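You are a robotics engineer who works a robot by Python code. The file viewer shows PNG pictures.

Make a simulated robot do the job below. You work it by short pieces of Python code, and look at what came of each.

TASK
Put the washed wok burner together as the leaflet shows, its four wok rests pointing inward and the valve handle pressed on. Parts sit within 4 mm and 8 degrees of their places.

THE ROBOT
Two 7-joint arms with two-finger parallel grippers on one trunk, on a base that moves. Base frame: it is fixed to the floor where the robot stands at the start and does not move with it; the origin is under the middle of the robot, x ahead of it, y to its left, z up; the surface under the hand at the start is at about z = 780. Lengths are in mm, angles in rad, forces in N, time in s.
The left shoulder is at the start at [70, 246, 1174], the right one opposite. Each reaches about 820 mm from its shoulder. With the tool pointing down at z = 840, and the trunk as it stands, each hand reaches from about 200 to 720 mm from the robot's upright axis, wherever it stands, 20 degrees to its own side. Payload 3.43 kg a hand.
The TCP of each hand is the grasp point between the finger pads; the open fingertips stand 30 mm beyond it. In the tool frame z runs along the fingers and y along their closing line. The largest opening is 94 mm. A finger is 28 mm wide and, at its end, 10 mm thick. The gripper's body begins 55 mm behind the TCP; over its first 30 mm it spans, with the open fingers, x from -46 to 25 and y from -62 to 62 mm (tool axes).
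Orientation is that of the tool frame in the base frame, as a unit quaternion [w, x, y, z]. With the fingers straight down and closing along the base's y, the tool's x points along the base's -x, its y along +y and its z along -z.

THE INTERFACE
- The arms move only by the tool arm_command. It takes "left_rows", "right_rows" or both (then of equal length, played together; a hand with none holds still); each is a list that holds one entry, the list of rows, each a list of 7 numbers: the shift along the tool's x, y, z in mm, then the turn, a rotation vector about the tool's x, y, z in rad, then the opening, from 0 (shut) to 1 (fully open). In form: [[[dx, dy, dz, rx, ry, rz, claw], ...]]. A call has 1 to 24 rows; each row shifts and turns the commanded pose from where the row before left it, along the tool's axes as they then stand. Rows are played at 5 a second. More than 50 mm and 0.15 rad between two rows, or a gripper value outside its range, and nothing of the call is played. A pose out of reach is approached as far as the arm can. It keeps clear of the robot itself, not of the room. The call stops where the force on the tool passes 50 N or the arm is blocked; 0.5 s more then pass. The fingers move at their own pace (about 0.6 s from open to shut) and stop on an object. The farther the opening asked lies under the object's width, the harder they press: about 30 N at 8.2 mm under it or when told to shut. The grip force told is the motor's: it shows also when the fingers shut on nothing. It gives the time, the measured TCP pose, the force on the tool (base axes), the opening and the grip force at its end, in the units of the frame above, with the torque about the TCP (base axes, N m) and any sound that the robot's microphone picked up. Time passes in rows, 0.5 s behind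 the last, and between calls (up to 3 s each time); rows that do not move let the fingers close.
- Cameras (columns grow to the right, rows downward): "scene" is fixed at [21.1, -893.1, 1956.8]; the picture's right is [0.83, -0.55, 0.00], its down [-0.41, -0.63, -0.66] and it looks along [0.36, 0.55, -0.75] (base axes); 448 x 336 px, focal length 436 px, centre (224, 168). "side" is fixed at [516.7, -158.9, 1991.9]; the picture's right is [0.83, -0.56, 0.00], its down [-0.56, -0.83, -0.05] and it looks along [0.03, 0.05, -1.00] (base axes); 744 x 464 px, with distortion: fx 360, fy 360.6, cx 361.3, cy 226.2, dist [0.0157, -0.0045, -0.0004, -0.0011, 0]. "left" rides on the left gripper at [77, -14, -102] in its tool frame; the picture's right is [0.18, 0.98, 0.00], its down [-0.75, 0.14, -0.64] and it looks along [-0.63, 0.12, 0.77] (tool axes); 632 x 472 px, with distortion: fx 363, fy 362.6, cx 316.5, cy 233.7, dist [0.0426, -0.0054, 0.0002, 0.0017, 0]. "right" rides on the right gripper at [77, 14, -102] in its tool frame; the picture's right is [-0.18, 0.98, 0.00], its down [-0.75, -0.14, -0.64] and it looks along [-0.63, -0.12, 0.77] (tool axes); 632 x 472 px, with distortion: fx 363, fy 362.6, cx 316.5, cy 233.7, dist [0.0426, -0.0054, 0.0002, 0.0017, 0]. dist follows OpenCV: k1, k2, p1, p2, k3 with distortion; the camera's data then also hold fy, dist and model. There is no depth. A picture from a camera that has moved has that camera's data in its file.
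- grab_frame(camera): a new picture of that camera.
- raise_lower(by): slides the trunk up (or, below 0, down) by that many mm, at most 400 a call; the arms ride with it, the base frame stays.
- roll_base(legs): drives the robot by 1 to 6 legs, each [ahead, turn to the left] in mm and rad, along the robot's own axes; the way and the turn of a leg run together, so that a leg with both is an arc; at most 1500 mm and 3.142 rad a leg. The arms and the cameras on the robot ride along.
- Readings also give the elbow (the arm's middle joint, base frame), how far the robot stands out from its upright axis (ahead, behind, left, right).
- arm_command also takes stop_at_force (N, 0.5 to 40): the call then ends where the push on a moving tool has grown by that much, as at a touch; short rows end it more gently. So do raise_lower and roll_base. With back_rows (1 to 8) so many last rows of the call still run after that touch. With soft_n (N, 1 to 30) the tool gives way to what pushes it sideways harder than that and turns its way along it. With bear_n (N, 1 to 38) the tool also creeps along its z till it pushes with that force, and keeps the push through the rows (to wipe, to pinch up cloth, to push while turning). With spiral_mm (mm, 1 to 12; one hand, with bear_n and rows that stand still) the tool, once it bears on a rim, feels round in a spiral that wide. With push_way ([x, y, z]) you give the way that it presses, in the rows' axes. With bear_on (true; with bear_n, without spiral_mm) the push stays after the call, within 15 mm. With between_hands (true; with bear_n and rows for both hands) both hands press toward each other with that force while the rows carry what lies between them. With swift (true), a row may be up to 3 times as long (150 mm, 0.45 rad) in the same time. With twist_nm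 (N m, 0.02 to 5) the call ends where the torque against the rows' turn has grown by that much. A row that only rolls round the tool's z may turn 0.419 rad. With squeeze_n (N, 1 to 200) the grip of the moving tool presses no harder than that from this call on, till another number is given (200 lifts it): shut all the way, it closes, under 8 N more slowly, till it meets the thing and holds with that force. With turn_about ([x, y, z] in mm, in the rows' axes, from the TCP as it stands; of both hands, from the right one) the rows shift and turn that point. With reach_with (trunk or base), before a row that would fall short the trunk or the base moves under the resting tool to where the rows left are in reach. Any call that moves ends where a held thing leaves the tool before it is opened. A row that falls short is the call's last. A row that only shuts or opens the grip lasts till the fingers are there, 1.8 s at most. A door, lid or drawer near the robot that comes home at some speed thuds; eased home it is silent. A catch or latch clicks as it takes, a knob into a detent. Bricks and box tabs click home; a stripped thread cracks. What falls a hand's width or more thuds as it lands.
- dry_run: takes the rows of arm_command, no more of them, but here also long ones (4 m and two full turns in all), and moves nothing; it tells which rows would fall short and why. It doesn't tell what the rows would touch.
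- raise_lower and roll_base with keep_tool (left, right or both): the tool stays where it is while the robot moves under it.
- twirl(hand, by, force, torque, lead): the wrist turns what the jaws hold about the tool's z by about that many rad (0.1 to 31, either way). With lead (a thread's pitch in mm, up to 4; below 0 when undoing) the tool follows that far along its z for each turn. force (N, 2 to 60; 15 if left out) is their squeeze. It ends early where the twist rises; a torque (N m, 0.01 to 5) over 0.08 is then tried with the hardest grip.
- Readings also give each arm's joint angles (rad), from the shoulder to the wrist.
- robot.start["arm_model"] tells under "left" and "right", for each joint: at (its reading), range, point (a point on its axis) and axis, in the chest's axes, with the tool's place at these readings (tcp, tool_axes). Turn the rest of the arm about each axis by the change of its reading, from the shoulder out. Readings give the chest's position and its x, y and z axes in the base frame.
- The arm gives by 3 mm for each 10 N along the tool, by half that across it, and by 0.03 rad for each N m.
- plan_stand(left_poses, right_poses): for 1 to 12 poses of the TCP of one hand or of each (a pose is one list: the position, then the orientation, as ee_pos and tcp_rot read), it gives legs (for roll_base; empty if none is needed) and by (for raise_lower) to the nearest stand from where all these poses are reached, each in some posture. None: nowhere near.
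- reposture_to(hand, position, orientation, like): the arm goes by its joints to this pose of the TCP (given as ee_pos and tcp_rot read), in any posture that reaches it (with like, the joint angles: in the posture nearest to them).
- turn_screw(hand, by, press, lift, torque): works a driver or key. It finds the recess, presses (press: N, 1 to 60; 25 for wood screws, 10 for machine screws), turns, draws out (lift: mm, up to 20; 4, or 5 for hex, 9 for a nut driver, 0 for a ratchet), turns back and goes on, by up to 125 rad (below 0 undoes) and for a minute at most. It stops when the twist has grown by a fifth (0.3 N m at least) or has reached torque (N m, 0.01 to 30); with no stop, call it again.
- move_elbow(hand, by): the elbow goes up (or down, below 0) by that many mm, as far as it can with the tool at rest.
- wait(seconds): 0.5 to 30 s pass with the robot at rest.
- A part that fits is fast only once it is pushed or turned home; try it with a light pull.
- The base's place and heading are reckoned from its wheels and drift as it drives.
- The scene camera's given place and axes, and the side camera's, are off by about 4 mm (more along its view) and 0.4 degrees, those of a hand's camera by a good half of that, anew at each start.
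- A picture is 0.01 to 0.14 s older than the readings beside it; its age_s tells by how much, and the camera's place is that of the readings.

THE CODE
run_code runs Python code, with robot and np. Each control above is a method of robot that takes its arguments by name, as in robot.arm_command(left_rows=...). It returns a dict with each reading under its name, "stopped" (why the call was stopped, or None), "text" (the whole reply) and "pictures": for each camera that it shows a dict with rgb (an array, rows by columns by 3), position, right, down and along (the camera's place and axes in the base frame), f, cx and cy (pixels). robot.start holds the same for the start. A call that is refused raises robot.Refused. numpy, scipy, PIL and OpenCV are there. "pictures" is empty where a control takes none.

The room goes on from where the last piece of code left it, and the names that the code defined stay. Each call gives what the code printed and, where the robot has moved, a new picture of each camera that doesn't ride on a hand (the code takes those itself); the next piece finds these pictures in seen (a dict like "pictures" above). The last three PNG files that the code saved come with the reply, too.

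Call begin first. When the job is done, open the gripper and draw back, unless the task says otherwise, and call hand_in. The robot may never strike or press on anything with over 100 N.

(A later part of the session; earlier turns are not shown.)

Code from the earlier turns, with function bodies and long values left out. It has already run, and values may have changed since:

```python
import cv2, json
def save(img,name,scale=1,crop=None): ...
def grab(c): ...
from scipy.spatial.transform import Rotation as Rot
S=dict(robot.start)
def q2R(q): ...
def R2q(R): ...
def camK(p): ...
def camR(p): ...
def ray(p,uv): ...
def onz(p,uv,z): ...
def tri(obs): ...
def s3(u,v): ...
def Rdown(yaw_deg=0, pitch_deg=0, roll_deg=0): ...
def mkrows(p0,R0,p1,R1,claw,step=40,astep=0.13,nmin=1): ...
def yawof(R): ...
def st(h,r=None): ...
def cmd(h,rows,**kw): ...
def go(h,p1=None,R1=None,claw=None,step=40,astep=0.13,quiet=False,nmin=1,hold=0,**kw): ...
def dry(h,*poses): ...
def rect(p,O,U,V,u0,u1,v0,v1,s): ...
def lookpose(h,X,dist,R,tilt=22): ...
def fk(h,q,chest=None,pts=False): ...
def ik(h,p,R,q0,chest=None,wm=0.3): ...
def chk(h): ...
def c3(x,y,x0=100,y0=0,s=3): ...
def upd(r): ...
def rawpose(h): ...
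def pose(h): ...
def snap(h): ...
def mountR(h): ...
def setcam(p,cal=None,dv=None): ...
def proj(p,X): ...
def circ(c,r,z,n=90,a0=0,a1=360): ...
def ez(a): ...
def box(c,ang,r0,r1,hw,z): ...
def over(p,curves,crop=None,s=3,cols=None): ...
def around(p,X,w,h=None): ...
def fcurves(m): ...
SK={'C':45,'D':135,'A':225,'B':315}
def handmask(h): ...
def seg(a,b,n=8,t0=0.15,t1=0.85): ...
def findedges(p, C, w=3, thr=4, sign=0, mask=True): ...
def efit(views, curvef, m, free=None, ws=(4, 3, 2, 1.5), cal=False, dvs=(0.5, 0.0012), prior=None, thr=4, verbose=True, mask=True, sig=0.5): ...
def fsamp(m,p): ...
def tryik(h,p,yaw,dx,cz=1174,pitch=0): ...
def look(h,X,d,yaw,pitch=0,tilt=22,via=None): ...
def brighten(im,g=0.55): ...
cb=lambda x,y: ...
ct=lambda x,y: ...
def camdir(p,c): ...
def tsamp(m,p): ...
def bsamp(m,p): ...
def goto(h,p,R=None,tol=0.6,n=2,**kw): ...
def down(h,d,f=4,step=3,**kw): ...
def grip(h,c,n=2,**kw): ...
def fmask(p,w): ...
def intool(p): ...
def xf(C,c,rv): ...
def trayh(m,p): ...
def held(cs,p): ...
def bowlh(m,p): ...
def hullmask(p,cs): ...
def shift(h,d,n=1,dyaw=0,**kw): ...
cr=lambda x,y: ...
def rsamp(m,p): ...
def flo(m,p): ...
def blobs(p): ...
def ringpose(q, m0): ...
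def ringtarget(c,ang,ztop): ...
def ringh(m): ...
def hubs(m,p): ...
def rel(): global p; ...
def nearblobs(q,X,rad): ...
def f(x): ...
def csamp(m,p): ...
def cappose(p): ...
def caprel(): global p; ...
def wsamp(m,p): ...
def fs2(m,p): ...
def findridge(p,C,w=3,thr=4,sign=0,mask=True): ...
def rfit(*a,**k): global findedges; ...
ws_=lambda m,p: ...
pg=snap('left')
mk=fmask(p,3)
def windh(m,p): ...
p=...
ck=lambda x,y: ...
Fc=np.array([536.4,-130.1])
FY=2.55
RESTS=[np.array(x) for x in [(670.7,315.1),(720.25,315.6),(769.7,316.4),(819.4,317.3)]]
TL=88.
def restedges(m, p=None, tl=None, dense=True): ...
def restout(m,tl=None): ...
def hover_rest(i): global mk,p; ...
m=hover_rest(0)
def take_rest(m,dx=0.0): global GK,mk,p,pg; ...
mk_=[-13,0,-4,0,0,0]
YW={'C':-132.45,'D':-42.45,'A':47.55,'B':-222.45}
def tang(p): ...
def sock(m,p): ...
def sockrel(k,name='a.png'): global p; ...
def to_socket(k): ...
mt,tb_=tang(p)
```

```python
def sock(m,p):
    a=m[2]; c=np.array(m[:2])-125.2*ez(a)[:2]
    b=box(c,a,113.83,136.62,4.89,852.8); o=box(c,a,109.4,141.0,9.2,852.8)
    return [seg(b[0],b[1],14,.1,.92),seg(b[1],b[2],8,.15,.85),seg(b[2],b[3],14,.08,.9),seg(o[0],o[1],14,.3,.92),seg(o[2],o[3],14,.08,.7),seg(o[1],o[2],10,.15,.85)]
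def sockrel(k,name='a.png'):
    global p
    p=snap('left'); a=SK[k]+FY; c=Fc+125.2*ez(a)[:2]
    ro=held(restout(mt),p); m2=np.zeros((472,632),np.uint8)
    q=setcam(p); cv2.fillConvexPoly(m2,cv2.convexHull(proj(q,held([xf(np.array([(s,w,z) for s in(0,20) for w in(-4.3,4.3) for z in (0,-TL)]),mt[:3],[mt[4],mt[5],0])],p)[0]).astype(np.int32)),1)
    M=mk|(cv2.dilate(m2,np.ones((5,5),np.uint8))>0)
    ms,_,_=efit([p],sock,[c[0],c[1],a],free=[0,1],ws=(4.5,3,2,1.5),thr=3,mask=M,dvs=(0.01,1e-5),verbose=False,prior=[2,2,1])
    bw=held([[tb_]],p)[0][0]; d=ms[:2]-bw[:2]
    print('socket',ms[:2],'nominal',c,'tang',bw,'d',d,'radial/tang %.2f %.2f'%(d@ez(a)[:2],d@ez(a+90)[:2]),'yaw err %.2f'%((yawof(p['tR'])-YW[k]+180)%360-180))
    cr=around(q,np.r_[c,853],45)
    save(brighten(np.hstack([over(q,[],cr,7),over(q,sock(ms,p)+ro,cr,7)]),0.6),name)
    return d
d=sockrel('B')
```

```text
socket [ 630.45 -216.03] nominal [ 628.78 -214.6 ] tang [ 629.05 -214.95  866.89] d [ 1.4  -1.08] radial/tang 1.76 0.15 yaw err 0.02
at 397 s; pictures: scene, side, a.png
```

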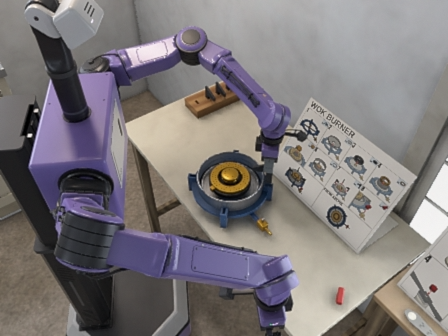

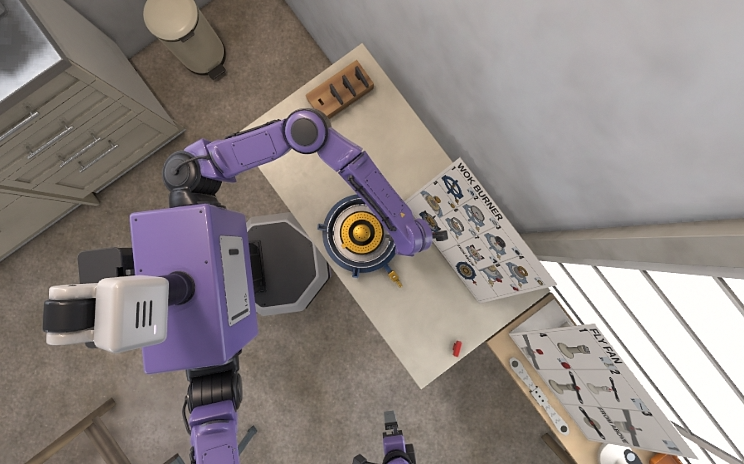

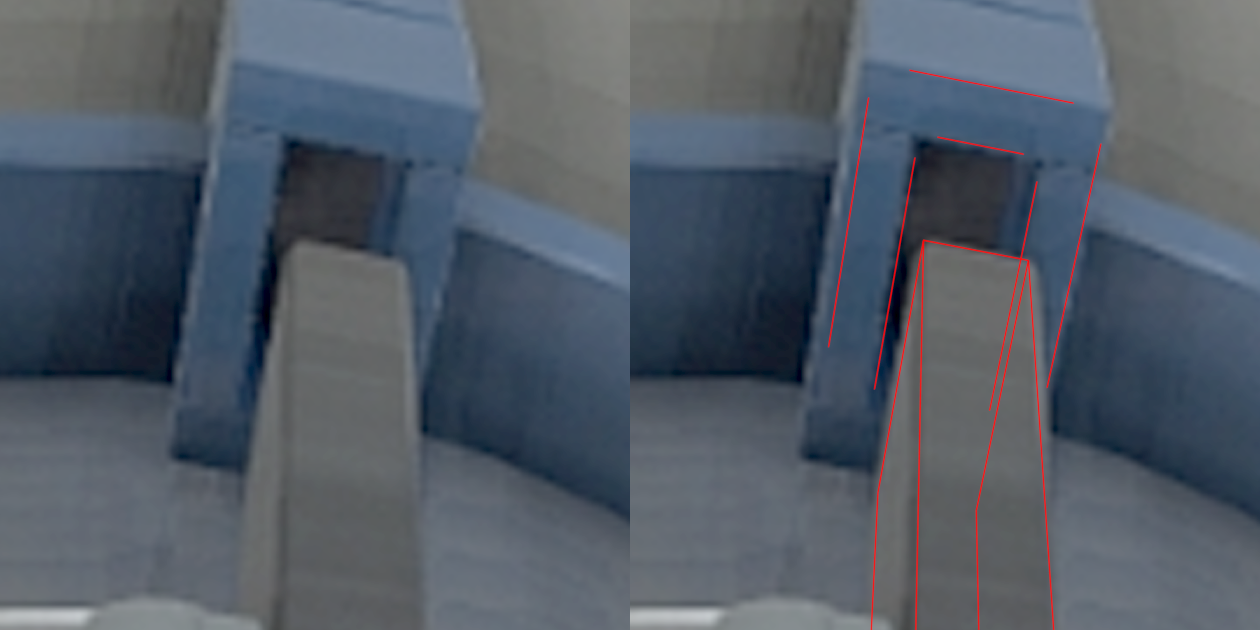

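```python
def sock(m,p):
    a=m[2]; c=np.array(m[:2])-125.2*ez(a)[:2]
    b=box(c,a,113.83,136.62,4.89,852.8); o=box(c,a,109.0,141.6,9.8,852.8)
    return [seg(b[0],b[1],14,.1,.92),seg(b[1],b[2],8,.15,.85),seg(b[2],b[3],14,.08,.9),seg(o[0],o[1],14,.3,.92),seg(o[2],o[3],14,.08,.7),seg(o[1],o[2],10,.15,.85)]
d=sockrel('B')
shift('left',[d[0],d[1],949.5-pose('left')[0][2]],3)
d=sockrel('B')
if np.linalg.norm(d)>0.45:
    shift('left',[d[0],d[1],0]); d=sockrel('B')
if np.linalg.norm(d)<1.2:
    r=down('left',44,4,2)
    p=snap('left'); st('left')
    save(brighten(over(setcam(p),held(restout(mt),p),(200,40,440,280),4),0.6),'b.png')
```

```text
socket [ 630.43 -215.53] nominal [ 628.78 -214.6 ] tang [ 629.05 -214.95  866.89] d [ 1.38 -0.58] radial/tang 1.41 0.50 yaw err 0.02
socket [ 630.56 -214.9 ] nominal [ 628.78 -214.6 ] tang [ 630.39 -216.08  857.26] d [0.16 1.18] radial/tang -0.68 0.98 yaw err 0.07
socket [ 631.05 -214.77] nominal [ 628.78 -214.6 ] tang [ 630.86 -214.4   857.27] d [ 0.19 -0.36] radial/tang 0.39 -0.14 yaw err 0.17
left t 403.5 pos [ 627.69 -212.49  920.42] yaw 137.6 z [0.0, -0.0, -1.0] F [0.3, 0.1, -1.7] T [0.02, -0.02, 0.0] w 8.5 gf 30.1 stopped: stopped in row 17 (left hand): the force on the tool changed by as much as was asked; the commanded pose now lies on the row's line, as far along as the tool got
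   | left joints allow a turn about the tool's z of: [1.047, -5.236]
   | stopped in row 17 (left hand): the force on the tool changed by as much as was asked; the commanded pose now lies on the row's line, as far along as the tool got
left t 404.0 pos [ 627.73 -212.57  920.49] yaw 137.6 z [0.0, -0.0, -1.0] F [-0.6, 1.2, -2.8] T [0.03, 0.07, 0.02] w 8.5 gf 30.8 stopped: None
at 404 s; pictures: scene, side, a.png, b.png
```

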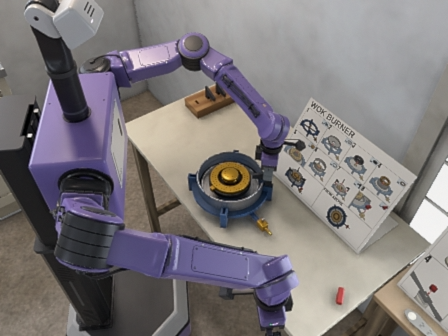

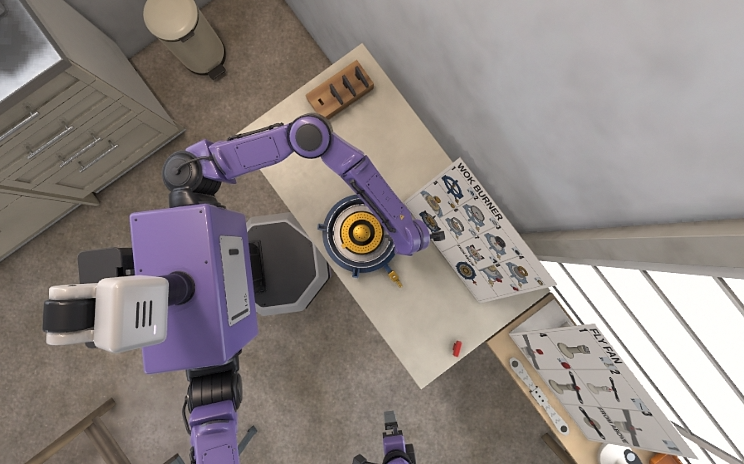

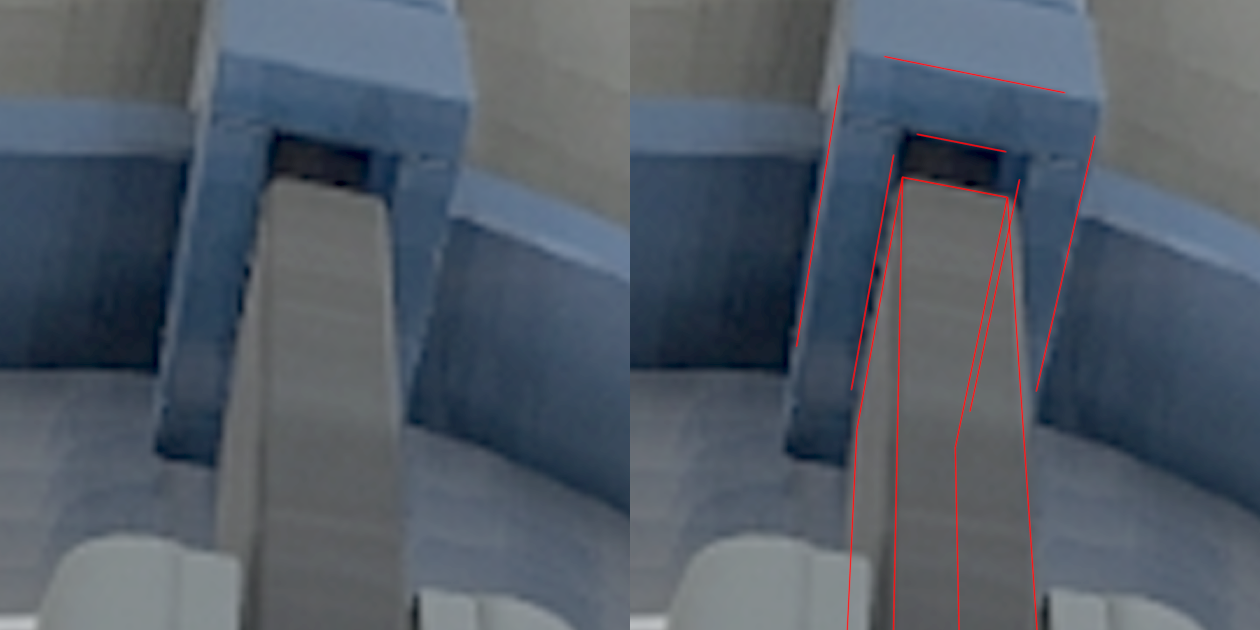

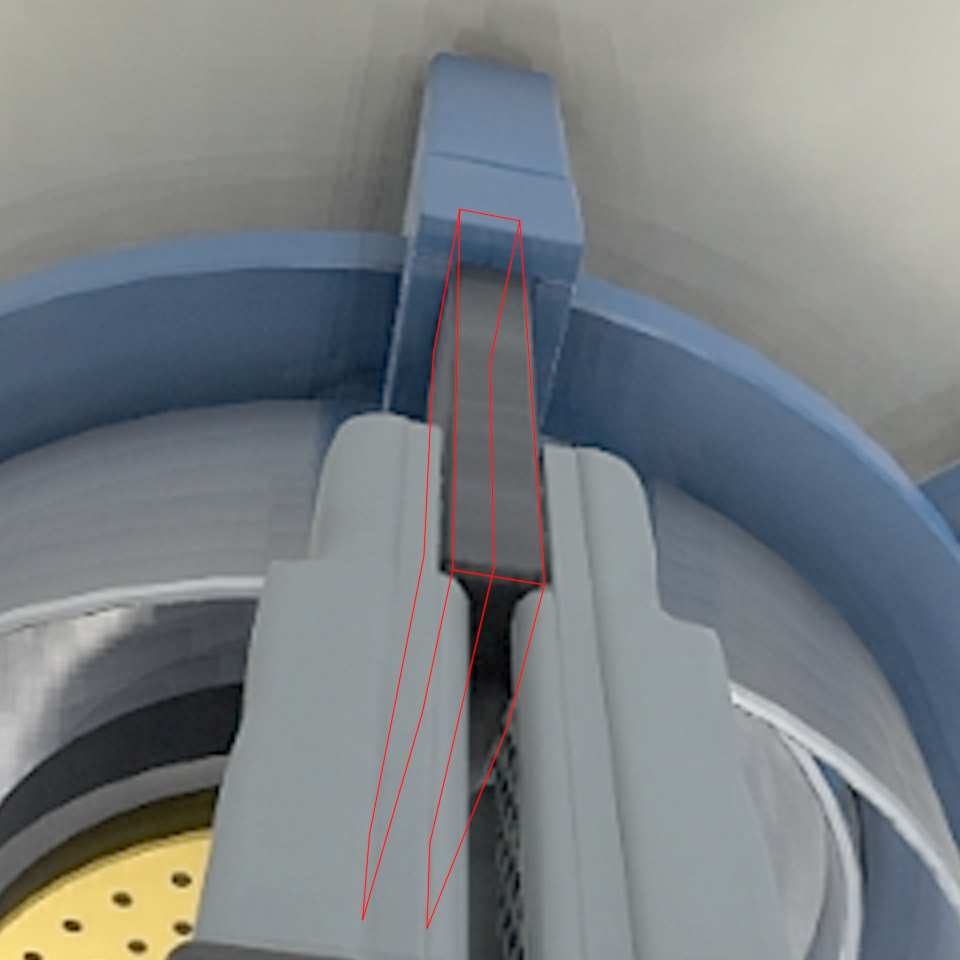

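```python
def finish_rest():
    z0=pose('left')[0][2]
    down('left',4,8,0.7)
    print('extra',z0-pose('left')[0][2])
    grip('left',0.3,3)
    shift('left',[0,0,60],6); shift('left',[0,0,45],2); st('left')
finish_rest()
def back_from(k):
    p0=pose('left')[0]; mid=(p0+np.array([740,300,0]))/2; mid[2]=1025
    go('left',mid,Rdown((YW[k]-89)/2),quiet=True,step=35)
back_from('B')
m=hover_rest(1)
```

```text
left t 406.0 pos [ 627.18 -212.68  920.03] yaw 137.6 z [0.001, -0.0, -1.0] F [0.4, 0.2, 0.5] T [0.05, -0.02, 0.01] w 8.5 gf 30.7 stopped: stopped in row 6 (left hand): the force on the tool changed by as much as was asked; the commanded pose now lies on the row's line, as far along as the tool got
   | left joints allow a turn about the tool's z of: [1.047, -5.061]
   | stopped in row 6 (left hand): the force on the tool changed by as much as was asked; the commanded pose now lies on the row's line, as far along as the tool got
extra 0.4609103508557837
left t 406.9 pos [ 628.04 -212.04  920.12] yaw 137.5 z [0.003, -0.0, -1.0] F [0.1, -0.4, -0.6] T [-0.01, 0.0, -0.01] w 28.5 gf 0.0 stopped: None
   | left joints allow a turn about the tool's z of: [1.047, -5.061]
left t 409.5 pos [ 626.14 -211.58 1024.93] yaw 137.6 z [0.003, -0.001, -1.0] F [-0.7, -0.2, 1.0] T [0.04, -0.02, -0.03] w 28.5 gf 0.0 stopped: None
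left t 416.3 pos [720.88 301.93 918.14] yaw -89.0 z [-0.001, -0.004, -1.0] F [0.6, 0.3, -0.3] T [-0.02, 0.02, -0.02] w 30.7 gf 0.2 stopped: None
   | left joints allow a turn about the tool's z of: [2.618, -3.491]
m [718.37 316.65 873.5  -88.7    0.02   0.  ] 
sd [0.13 0.27 0.25 0.01]
n,medres [(55, 0.29)]
at 417 s; pictures: scene, side, a.png
```

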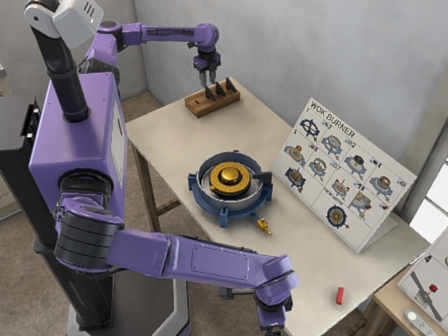

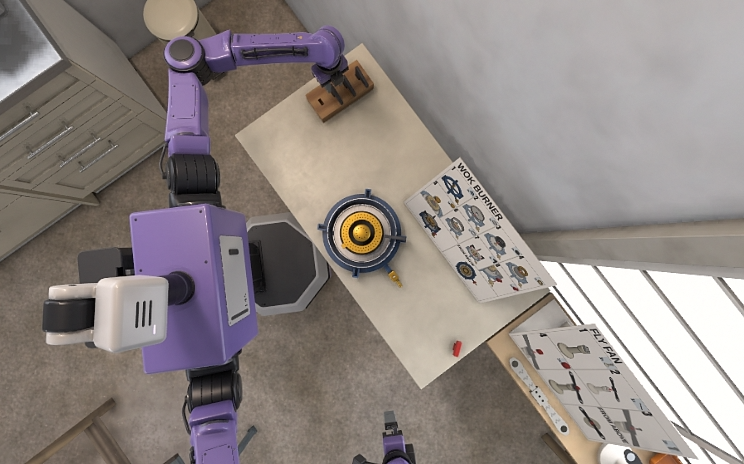

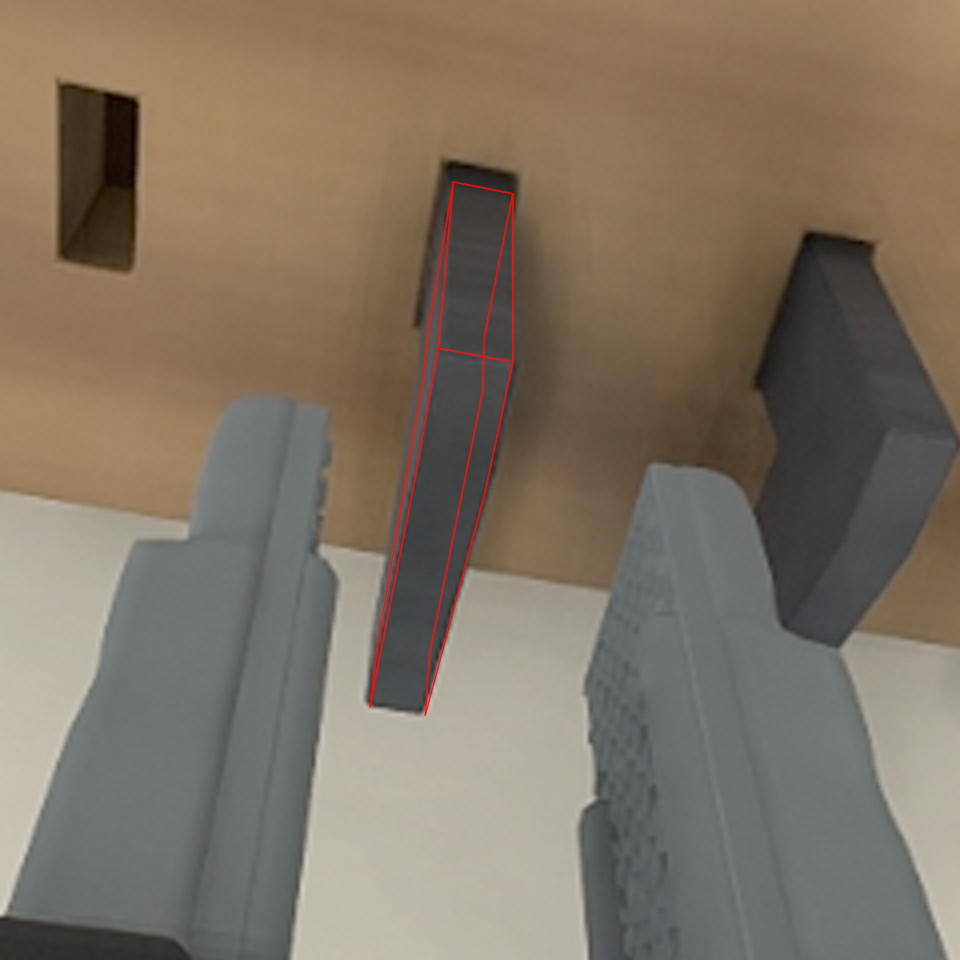

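```python
take_rest(m,0.3)
mt,tb_=tang(p)
save(brighten(over(setcam(intool(p)),restout(mt),(250,60,390,260),4),0.6),'b.png')
if S['left_gripper_width']>6 and to_socket('A'): d=sockrel('A')
```

```text
left t 419.9 pos [718.81 303.29 877.57] yaw -89.0 z [-0.001, 0.003, -1.0] F [0.4, -0.4, -0.8] T [-0.02, -0.02, 0.01] w 30.7 gf 0.0 stopped: None
   | left joints allow a turn about the tool's z of: [2.443, -3.491]
left t 420.8 pos [718.98 303.71 877.31] yaw -89.0 z [-0.001, 0.004, -1.0] F [-0.5, 0.5, -0.6] T [0.04, 0.0, 0.0] w 8.5 gf 30.3 stopped: None
   | left joints allow a turn about the tool's z of: [2.443, -3.491]
left t 421.3 pos [718.98 303.71 877.31] yaw -89.0 z [-0.001, 0.004, -1.0] F [-0.9, 0.3, 0.2] T [0.03, 0.01, -0.01] w 8.6 gf 29.8 stopped: None
left t 424.9 pos [718.87 302.94 926.16] yaw -89.0 z [0.001, 0.004, -1.0] F [0.0, -1.0, -1.7] T [0.01, 0.02, 0.0] w 8.6 gf 29.8 stopped: None
   | left joints allow a turn about the tool's z of: [2.618, -3.491]
left t 426.4 pos [719.41 303.64 956.17] yaw -89.0 z [-0.001, 0.004, -1.0] F [-0.3, 0.2, -2.4] T [0.04, 0.02, 0.02] w 8.6 gf 30.2 stopped: None
tang bottom in hand [ -2.5   -0.07 -91.96]
left t 434.9 pos [ 453.37 -221.09  958.35] yaw 47.7 z [0.004, 0.003, -1.0] F [0.1, 0.0, -1.9] T [-0.05, -0.01, 0.03] w 8.6 gf 29.6 stopped: None
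   | left joints allow a turn about the tool's z of: [6.283, -0.524]
socket [ 452.17 -223.32] nominal [ 451.9  -222.48] tang [ 451.48 -222.68  865.87] d [ 0.69 -0.64] radial/tang 0.00 0.94 yaw err 0.12
at 435 s; pictures: scene, side, b.png, a.png
```

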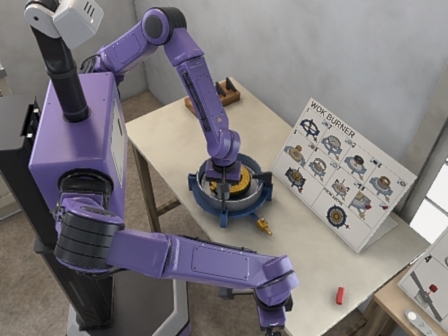

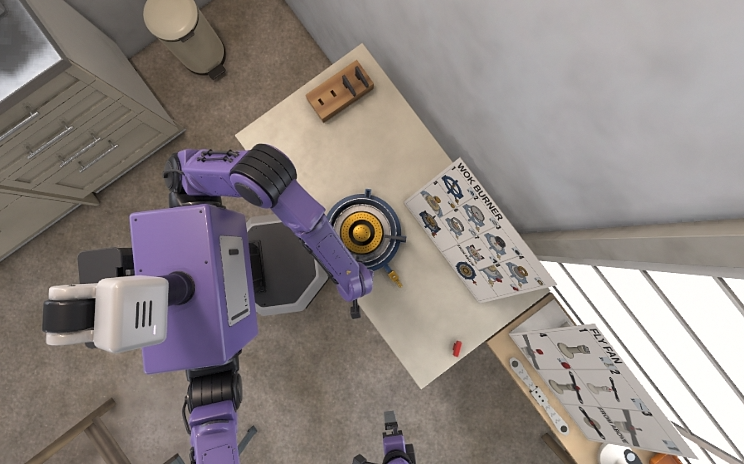

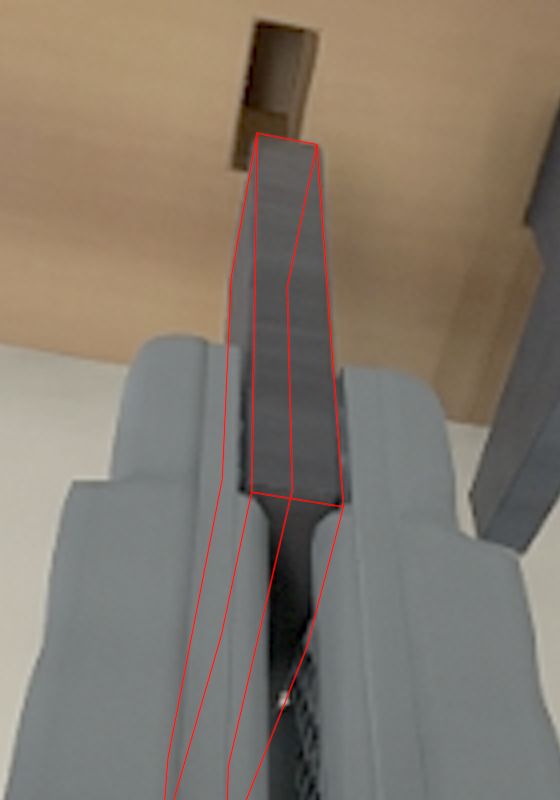

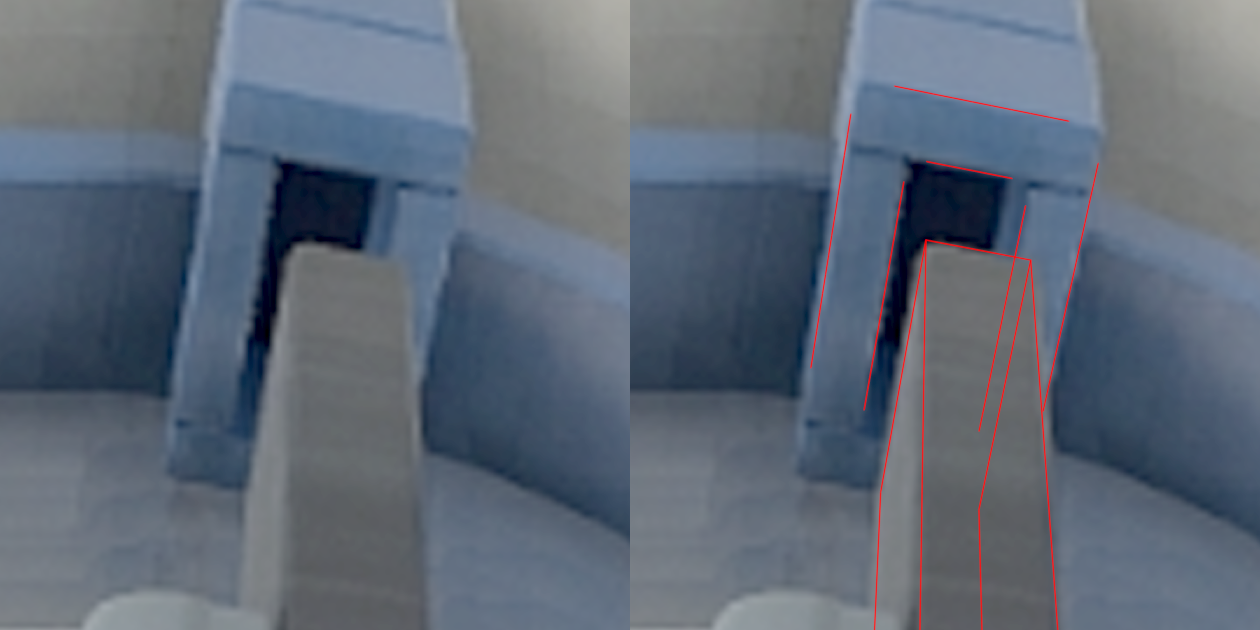

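```python
def insert(k,d):
    global p
    shift('left',[d[0],d[1],949-pose('left')[0][2]],3)
    d=sockrel(k)
    for i in range(2):
        if np.linalg.norm(d)>0.45:
            shift('left',[d[0]*0.8,d[1]*0.8,0]); d=sockrel(k)
    if np.linalg.norm(d)>1.2: print('not aligned'); return False
    r=down('left',36,4,2)
    p=snap('left'); st('left')
    save(brighten(over(setcam(p),held(restout(mt),p),(200,40,440,280),3),0.6),'b.png')
    return abs(pose('left')[0][2]-920)<2.5
ok=insert('A',d); print(ok)
if ok:
    finish_rest(); back_from('A'); m=hover_rest(2)
```

```text
socket [ 452.1  -223.05] nominal [ 451.9  -222.48] tang [ 452.39 -222.28  857.51] d [-0.29 -0.77] radial/tang 0.76 0.31 yaw err 0.05
socket [ 452.11 -223.14] nominal [ 451.9  -222.48] tang [ 452.18 -223.79  857.93] d [-0.07  0.65] radial/tang -0.43 -0.49 yaw err 0.01
socket [ 452.77 -223.  ] nominal [ 451.9  -222.48] tang [ 452.83 -222.95  857.3 ] d [-0.06 -0.05] radial/tang 0.08 -0.01 yaw err 0.10
left t 442.6 pos [ 454.59 -220.97  920.08] yaw 47.6 z [0.004, 0.005, -1.0] F [1.4, 0.2, -1.2] T [0.01, -0.04, -0.01] w 8.6 gf 29.7 stopped: stopped in row 17 (left hand): the force on the tool changed by as much as was asked; the commanded pose now lies on the row's line, as far along as the tool got
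   | left joints allow a turn about the tool's z of: [6.283, -0.349]
   | stopped in row 17 (left hand): the force on the tool changed by as much as was asked; the commanded pose now lies on the row's line, as far along as the tool got
left t 443.1 pos [ 454.79 -221.05  920.6 ] yaw 47.6 z [0.005, 0.005, -1.0] F [0.6, 0.6, -1.7] T [0.02, 0.03, 0.02] w 8.6 gf 29.8 stopped: None
True
left t 445.0 pos [ 454.36 -220.88  919.83] yaw 47.6 z [0.005, 0.006, -1.0] F [1.2, 0.2, -0.1] T [0.04, -0.05, 0.0] w 8.6 gf 30.2 stopped: stopped in row 6 (left hand): the force on the tool changed by as much as was asked; the commanded pose now lies on the row's line, as far along as the tool got
   | left joints allow a turn about the tool's z of: [6.283, -0.349]
   | stopped in row 6 (left hand): the force on the tool changed by as much as was asked; the commanded pose now lies on the row's line, as far along as the tool got
extra 0.7785585471297054
left t 445.9 pos [ 454.36 -221.3   919.73] yaw 47.7 z [0.006, 0.006, -1.0] F [-0.5, -0.6, -0.7] T [-0.01, -0.01, 0.01] w 28.5 gf 0.1 stopped: None
   | left joints allow a turn about the tool's z of: [6.283, -0.349]
left t 448.6 pos [ 454.17 -220.77 1023.93] yaw 47.1 z [0.006, 0.002, -1.0] F [0.2, 0.1, 0.1] T [0.01, -0.04, 0.02] w 28.5 gf 0.0 stopped: None
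left t 455.5 pos [770.39 303.3  917.87] yaw -88.9 z [0.0, 0.003, -1.0] F [-0.1, -1.3, 0.3] T [0.0, 0.02, -0.01] w 30.9 gf 0.1 stopped: None
   | left joints allow a turn about the tool's z of: [2.269, -4.887]
m [769.93 316.45 873.5  -88.84   0.02   0.  ] 
sd [0.13 0.23 0.26 0.01]
n,medres [(58, 0.45)]
at 456 s; pictures: scene, side, b.png, a.png
```

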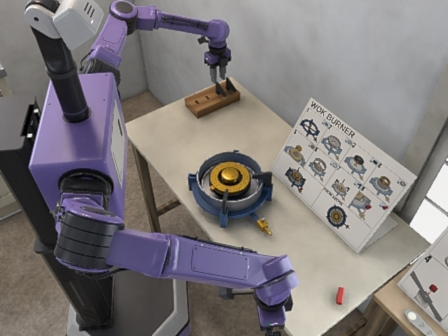

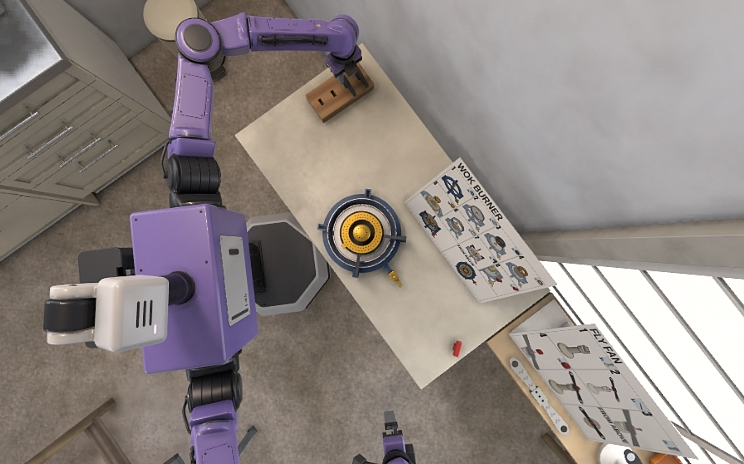

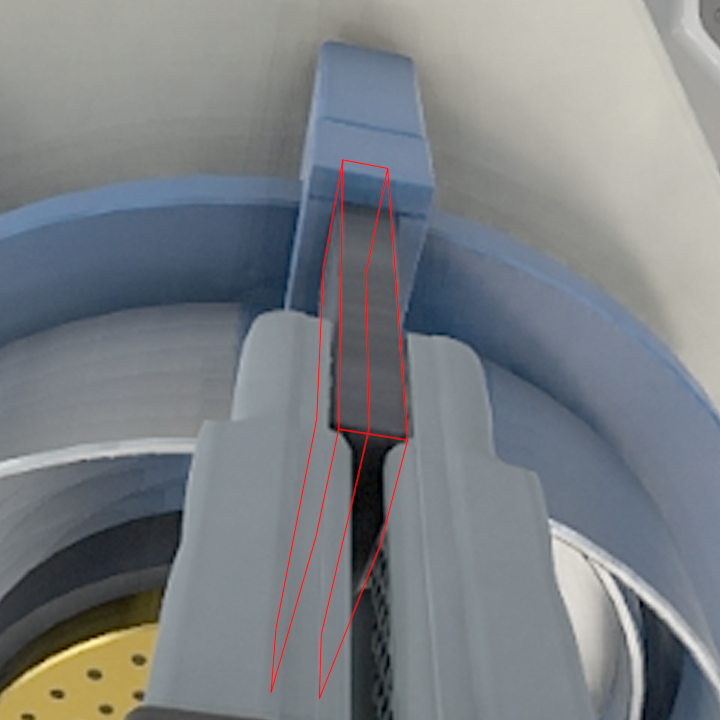

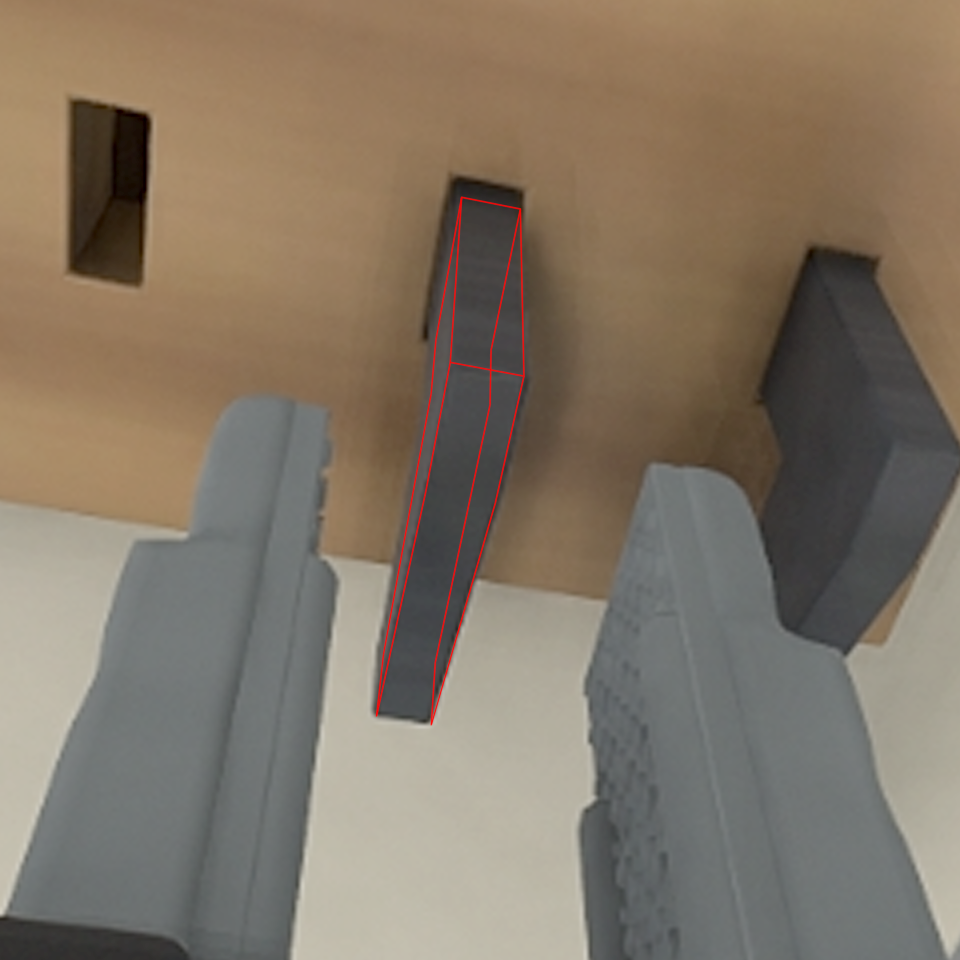

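```python
take_rest(m,0.0)
mt,tb_=tang(p)
save(brighten(over(setcam(intool(p)),restout(mt),(250,60,390,260),3),0.6),'b.png')
if S['left_gripper_width']>6 and to_socket('D'): d=sockrel('D')
```

```text
left t 459.3 pos [769.6  303.5  876.47] yaw -89.3 z [-0.005, -0.005, -1.0] F [0.8, 1.2, 0.5] T [0.04, 0.0, 0.02] w 30.9 gf 0.0 stopped: None
   | left joints allow a turn about the tool's z of: [2.269, -4.887]
left t 460.2 pos [769.67 303.21 878.08] yaw -89.3 z [-0.005, -0.003, -1.0] F [-0.5, 0.7, 4.3] T [-0.01, 0.03, 0.07] w 8.5 gf 30.2 stopped: None
   | left joints allow a turn about the tool's z of: [2.269, -4.887]
left t 460.7 pos [769.77 303.21 878.08] yaw -89.3 z [-0.005, -0.003, -1.0] F [0.5, 0.7, 3.7] T [0.01, -0.04, -0.03] w 8.5 gf 29.7 stopped: None
left t 464.3 pos [770.09 304.74 924.93] yaw -89.3 z [-0.005, -0.003, -1.0] F [0.7, 0.8, -1.8] T [-0.03, -0.01, -0.02] w 8.5 gf 30.1 stopped: None
   | left joints allow a turn about the tool's z of: [2.269, -4.887]
left t 465.9 pos [768.57 305.22 954.78] yaw -89.3 z [-0.006, -0.004, -1.0] F [0.0, -0.2, -2.0] T [0.04, -0.03, 0.03] w 8.5 gf 29.9 stopped: None
tang bottom in hand [ -2.93   0.16 -91.99]
left t 473.1 pos [446.91 -47.41 957.76] yaw -42.4 z [0.003, 0.005, -1.0] F [0.7, -0.5, -1.5] T [0.01, 0.01, -0.02] w 8.6 gf 30.0 stopped: None
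   | left joints allow a turn about the tool's z of: [4.887, -2.967]
socket [444.98 -45.31] nominal [444.02 -45.6 ] tang [445.17 -44.67 865.79] d [-0.18 -0.64] radial/tang -0.30 0.59 yaw err 0.03
at 474 s; pictures: scene, side, b.png, a.png
```

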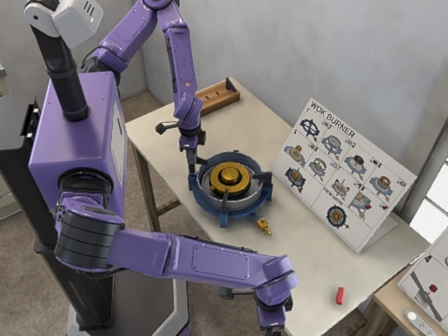

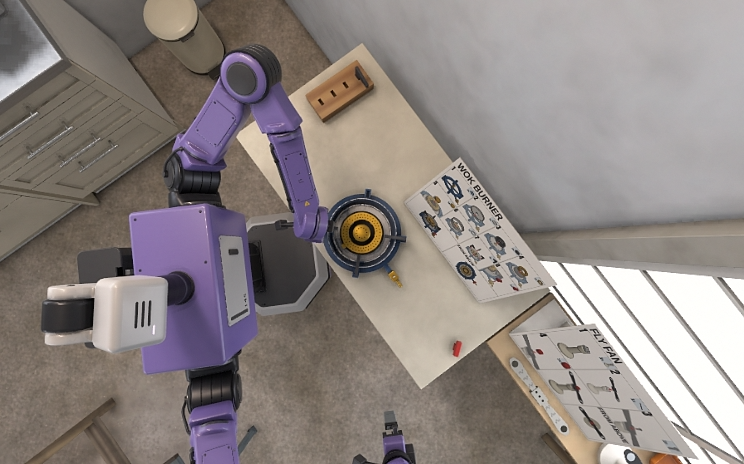

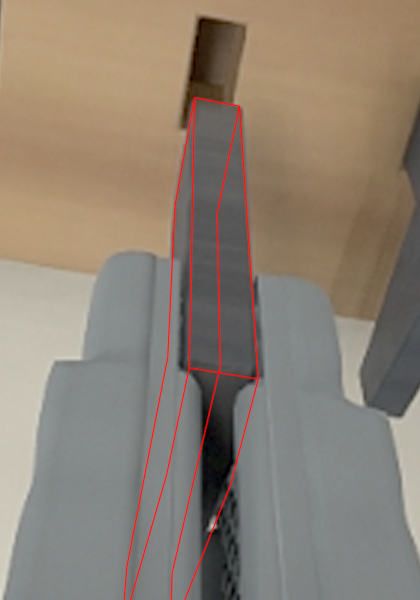

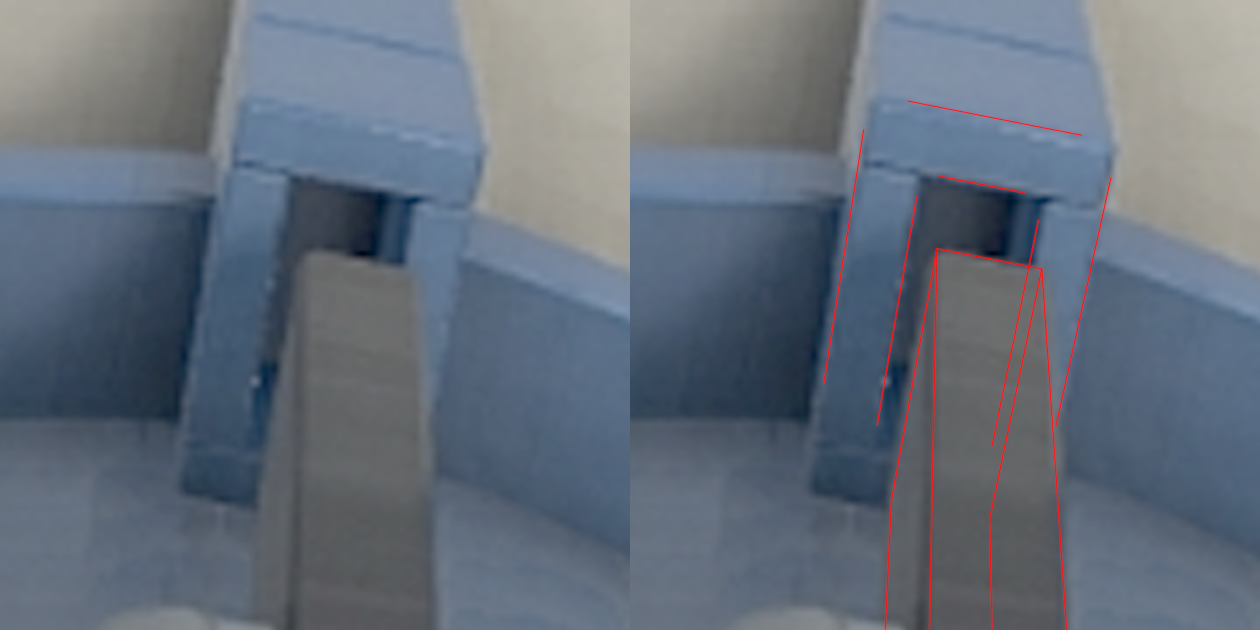

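```python
ok=insert('D',d); print(ok)
if ok:
    finish_rest(); back_from('D'); m=hover_rest(3)
```

```text
socket [444.27 -45.3 ] nominal [444.02 -45.6 ] tang [445.   -45.   856.46] d [-0.73 -0.3 ] radial/tang 0.34 0.71 yaw err 0.03
socket [444.71 -45.41] nominal [444.02 -45.6 ] tang [444.77 -44.51 855.89] d [-0.07 -0.9 ] radial/tang -0.56 0.71 yaw err 0.01
socket [444.56 -45.64] nominal [444.02 -45.6 ] tang [444.01 -46.1  856.1 ] d [0.55 0.46] radial/tang -0.10 -0.71 yaw err 0.02
left t 479.9 pos [445.54 -48.28 927.48] yaw -42.3 z [0.014, 0.003, -1.0] F [1.0, -0.4, -2.3] T [-0.09, -0.11, -0.02] w 8.6 gf 30.4 stopped: stopped in row 13 (left hand): the force on the tool changed by as much as was asked; the commanded pose now lies on the row's line, as far along as the tool got
   | left joints allow a turn about the tool's z of: [4.887, -2.793]
   | stopped in row 13 (left hand): the force on the tool changed by as much as was asked; the commanded pose now lies on the row's line, as far along as the tool got
left t 480.5 pos [445.39 -47.86 927.19] yaw -42.5 z [0.006, 0.004, -1.0] F [2.7, 1.0, -2.1] T [0.05, -0.21, -0.03] w 8.5 gf 29.7 stopped: None
False
at 480 s; pictures: scene, side, a.png, b.png
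```

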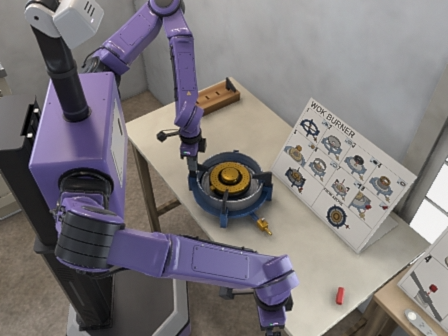

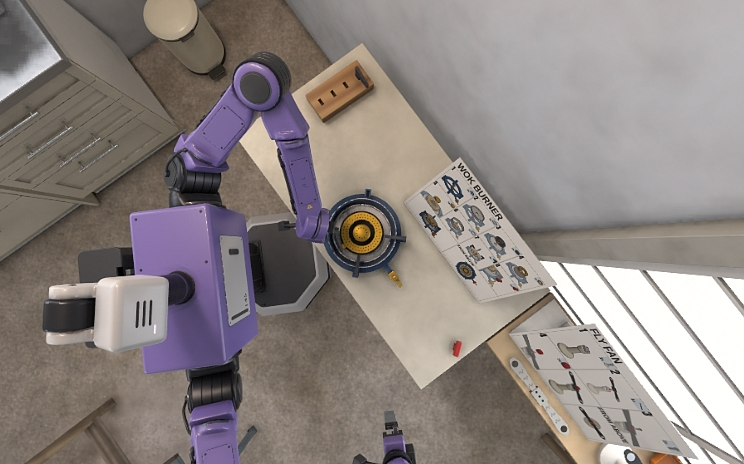

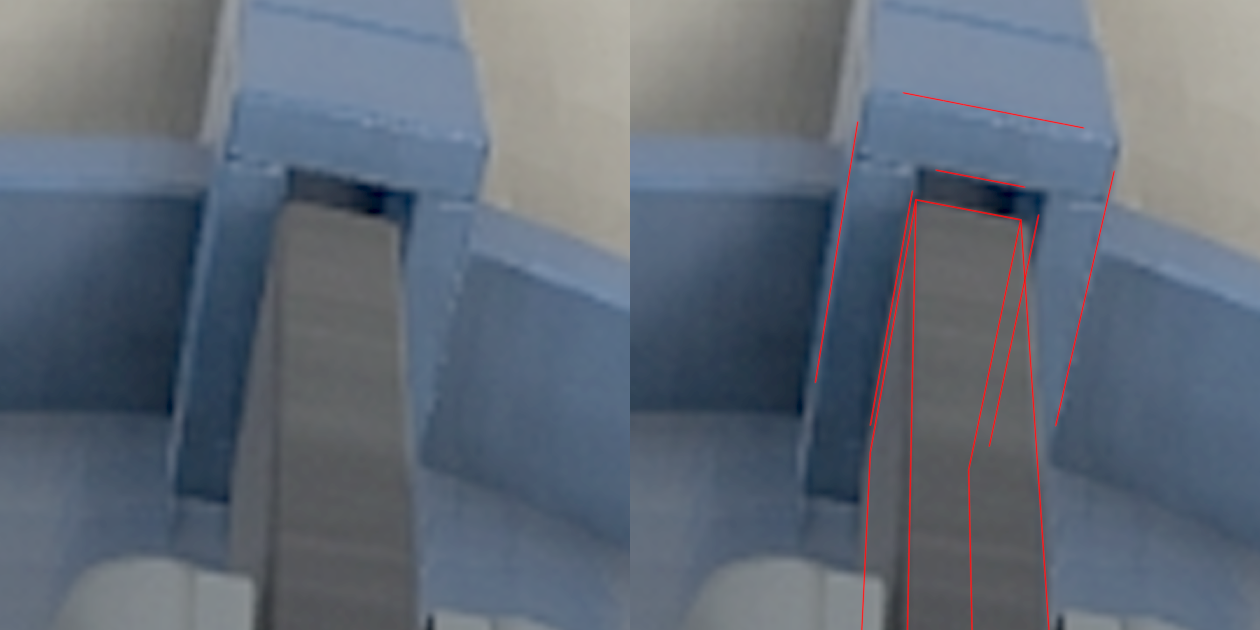

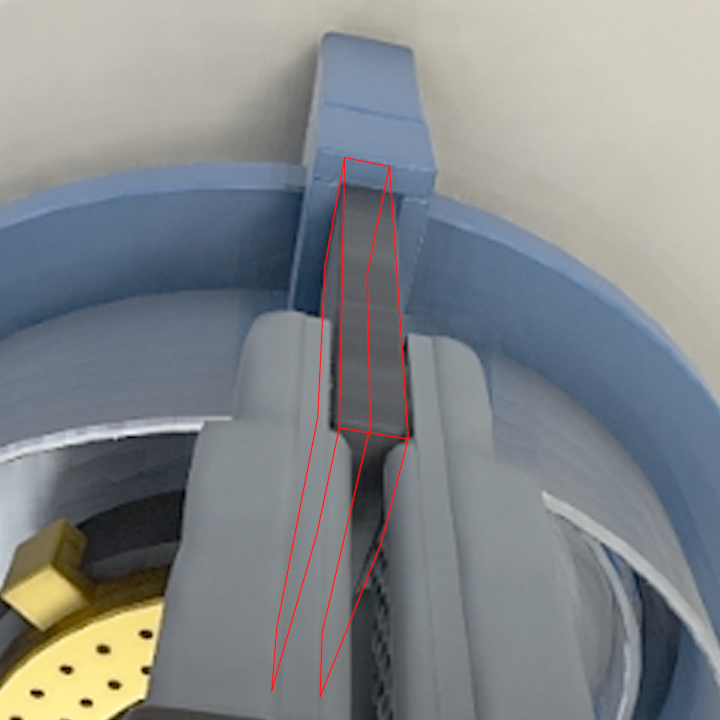

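```python
shift('left',[0.9,0.5,0]); upd(robot.wait(seconds=0.5)); st('left')
down('left',12,5,1.2)
upd(robot.wait(seconds=0.5)); st('left')
if abs(pose('left')[0][2]-920)<2:
    finish_rest(); back_from('D'); m=hover_rest(3)
```

```text
left t 481.3 pos [445.95 -48.14 927.61] yaw -42.4 z [0.004, 0.0, -1.0] F [1.8, -0.3, -3.0] T [-0.02, -0.15, 0.0] w 8.6 gf 30.6 stopped: None
left t 483.6 pos [446.36 -47.42 921.15] yaw -42.4 z [0.003, 0.002, -1.0] F [0.0, 0.3, -1.8] T [-0.01, 0.0, 0.03] w 8.5 gf 29.6 stopped: stopped in row 9 (left hand): the force on the tool changed by as much as was asked; the commanded pose now lies on the row's line, as far along as the tool got
   | left joints allow a turn about the tool's z of: [4.887, -2.793]
   | stopped in row 9 (left hand): the force on the tool changed by as much as was asked; the commanded pose now lies on the row's line, as far along as the tool got
left t 484.1 pos [446.54 -47.62 921.31] yaw -42.4 z [0.004, 0.001, -1.0] F [0.1, -0.5, -2.0] T [-0.02, -0.01, -0.01] w 8.5 gf 29.6 stopped: None
left t 485.9 pos [445.82 -47.43 920.91] yaw -42.4 z [0.003, 0.001, -1.0] F [1.0, 0.5, 1.2] T [-0.02, -0.02, -0.01] w 8.5 gf 30.3 stopped: stopped in row 6 (left hand): the force on the tool changed by as much as was asked; the commanded pose now lies on the row's line, as far along as the tool got
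   | left joints allow a turn about the tool's z of: [4.887, -2.793]
   | stopped in row 6 (left hand): the force on the tool changed by as much as was asked; the commanded pose now lies on the row's line, as far along as the tool got
extra 0.40218308105045253
left t 486.8 pos [445.97 -47.61 920.89] yaw -42.4 z [0.004, 0.0, -1.0] F [-0.3, -0.6, 0.0] T [-0.01, 0.01, -0.02] w 28.6 gf 0.1 stopped: None
   | left joints allow a turn about the tool's z of: [4.887, -2.793]
left t 489.6 pos [ 445.01  -48.03 1026.42] yaw -42.4 z [0.005, 0.0, -1.0] F [0.8, -0.1, -0.1] T [0.0, 0.02, -0.01] w 28.6 gf 0.1 stopped: None
left t 496.6 pos [820.21 303.54 917.32] yaw -88.7 z [-0.008, 0.003, -1.0] F [-0.1, 0.5, 0.9] T [-0.01, 0.03, -0.02] w 29.6 gf 0.1 stopped: None
   | left joints allow a turn about the tool's z of: [2.269, -4.538]
m [818.02 317.43 873.5  -88.62   0.     0.  ] 
sd [0.14 0.19 0.25 0.01]
n,medres [(61, 0.41)]
at 497 s; pictures: scene, side, a.png
```

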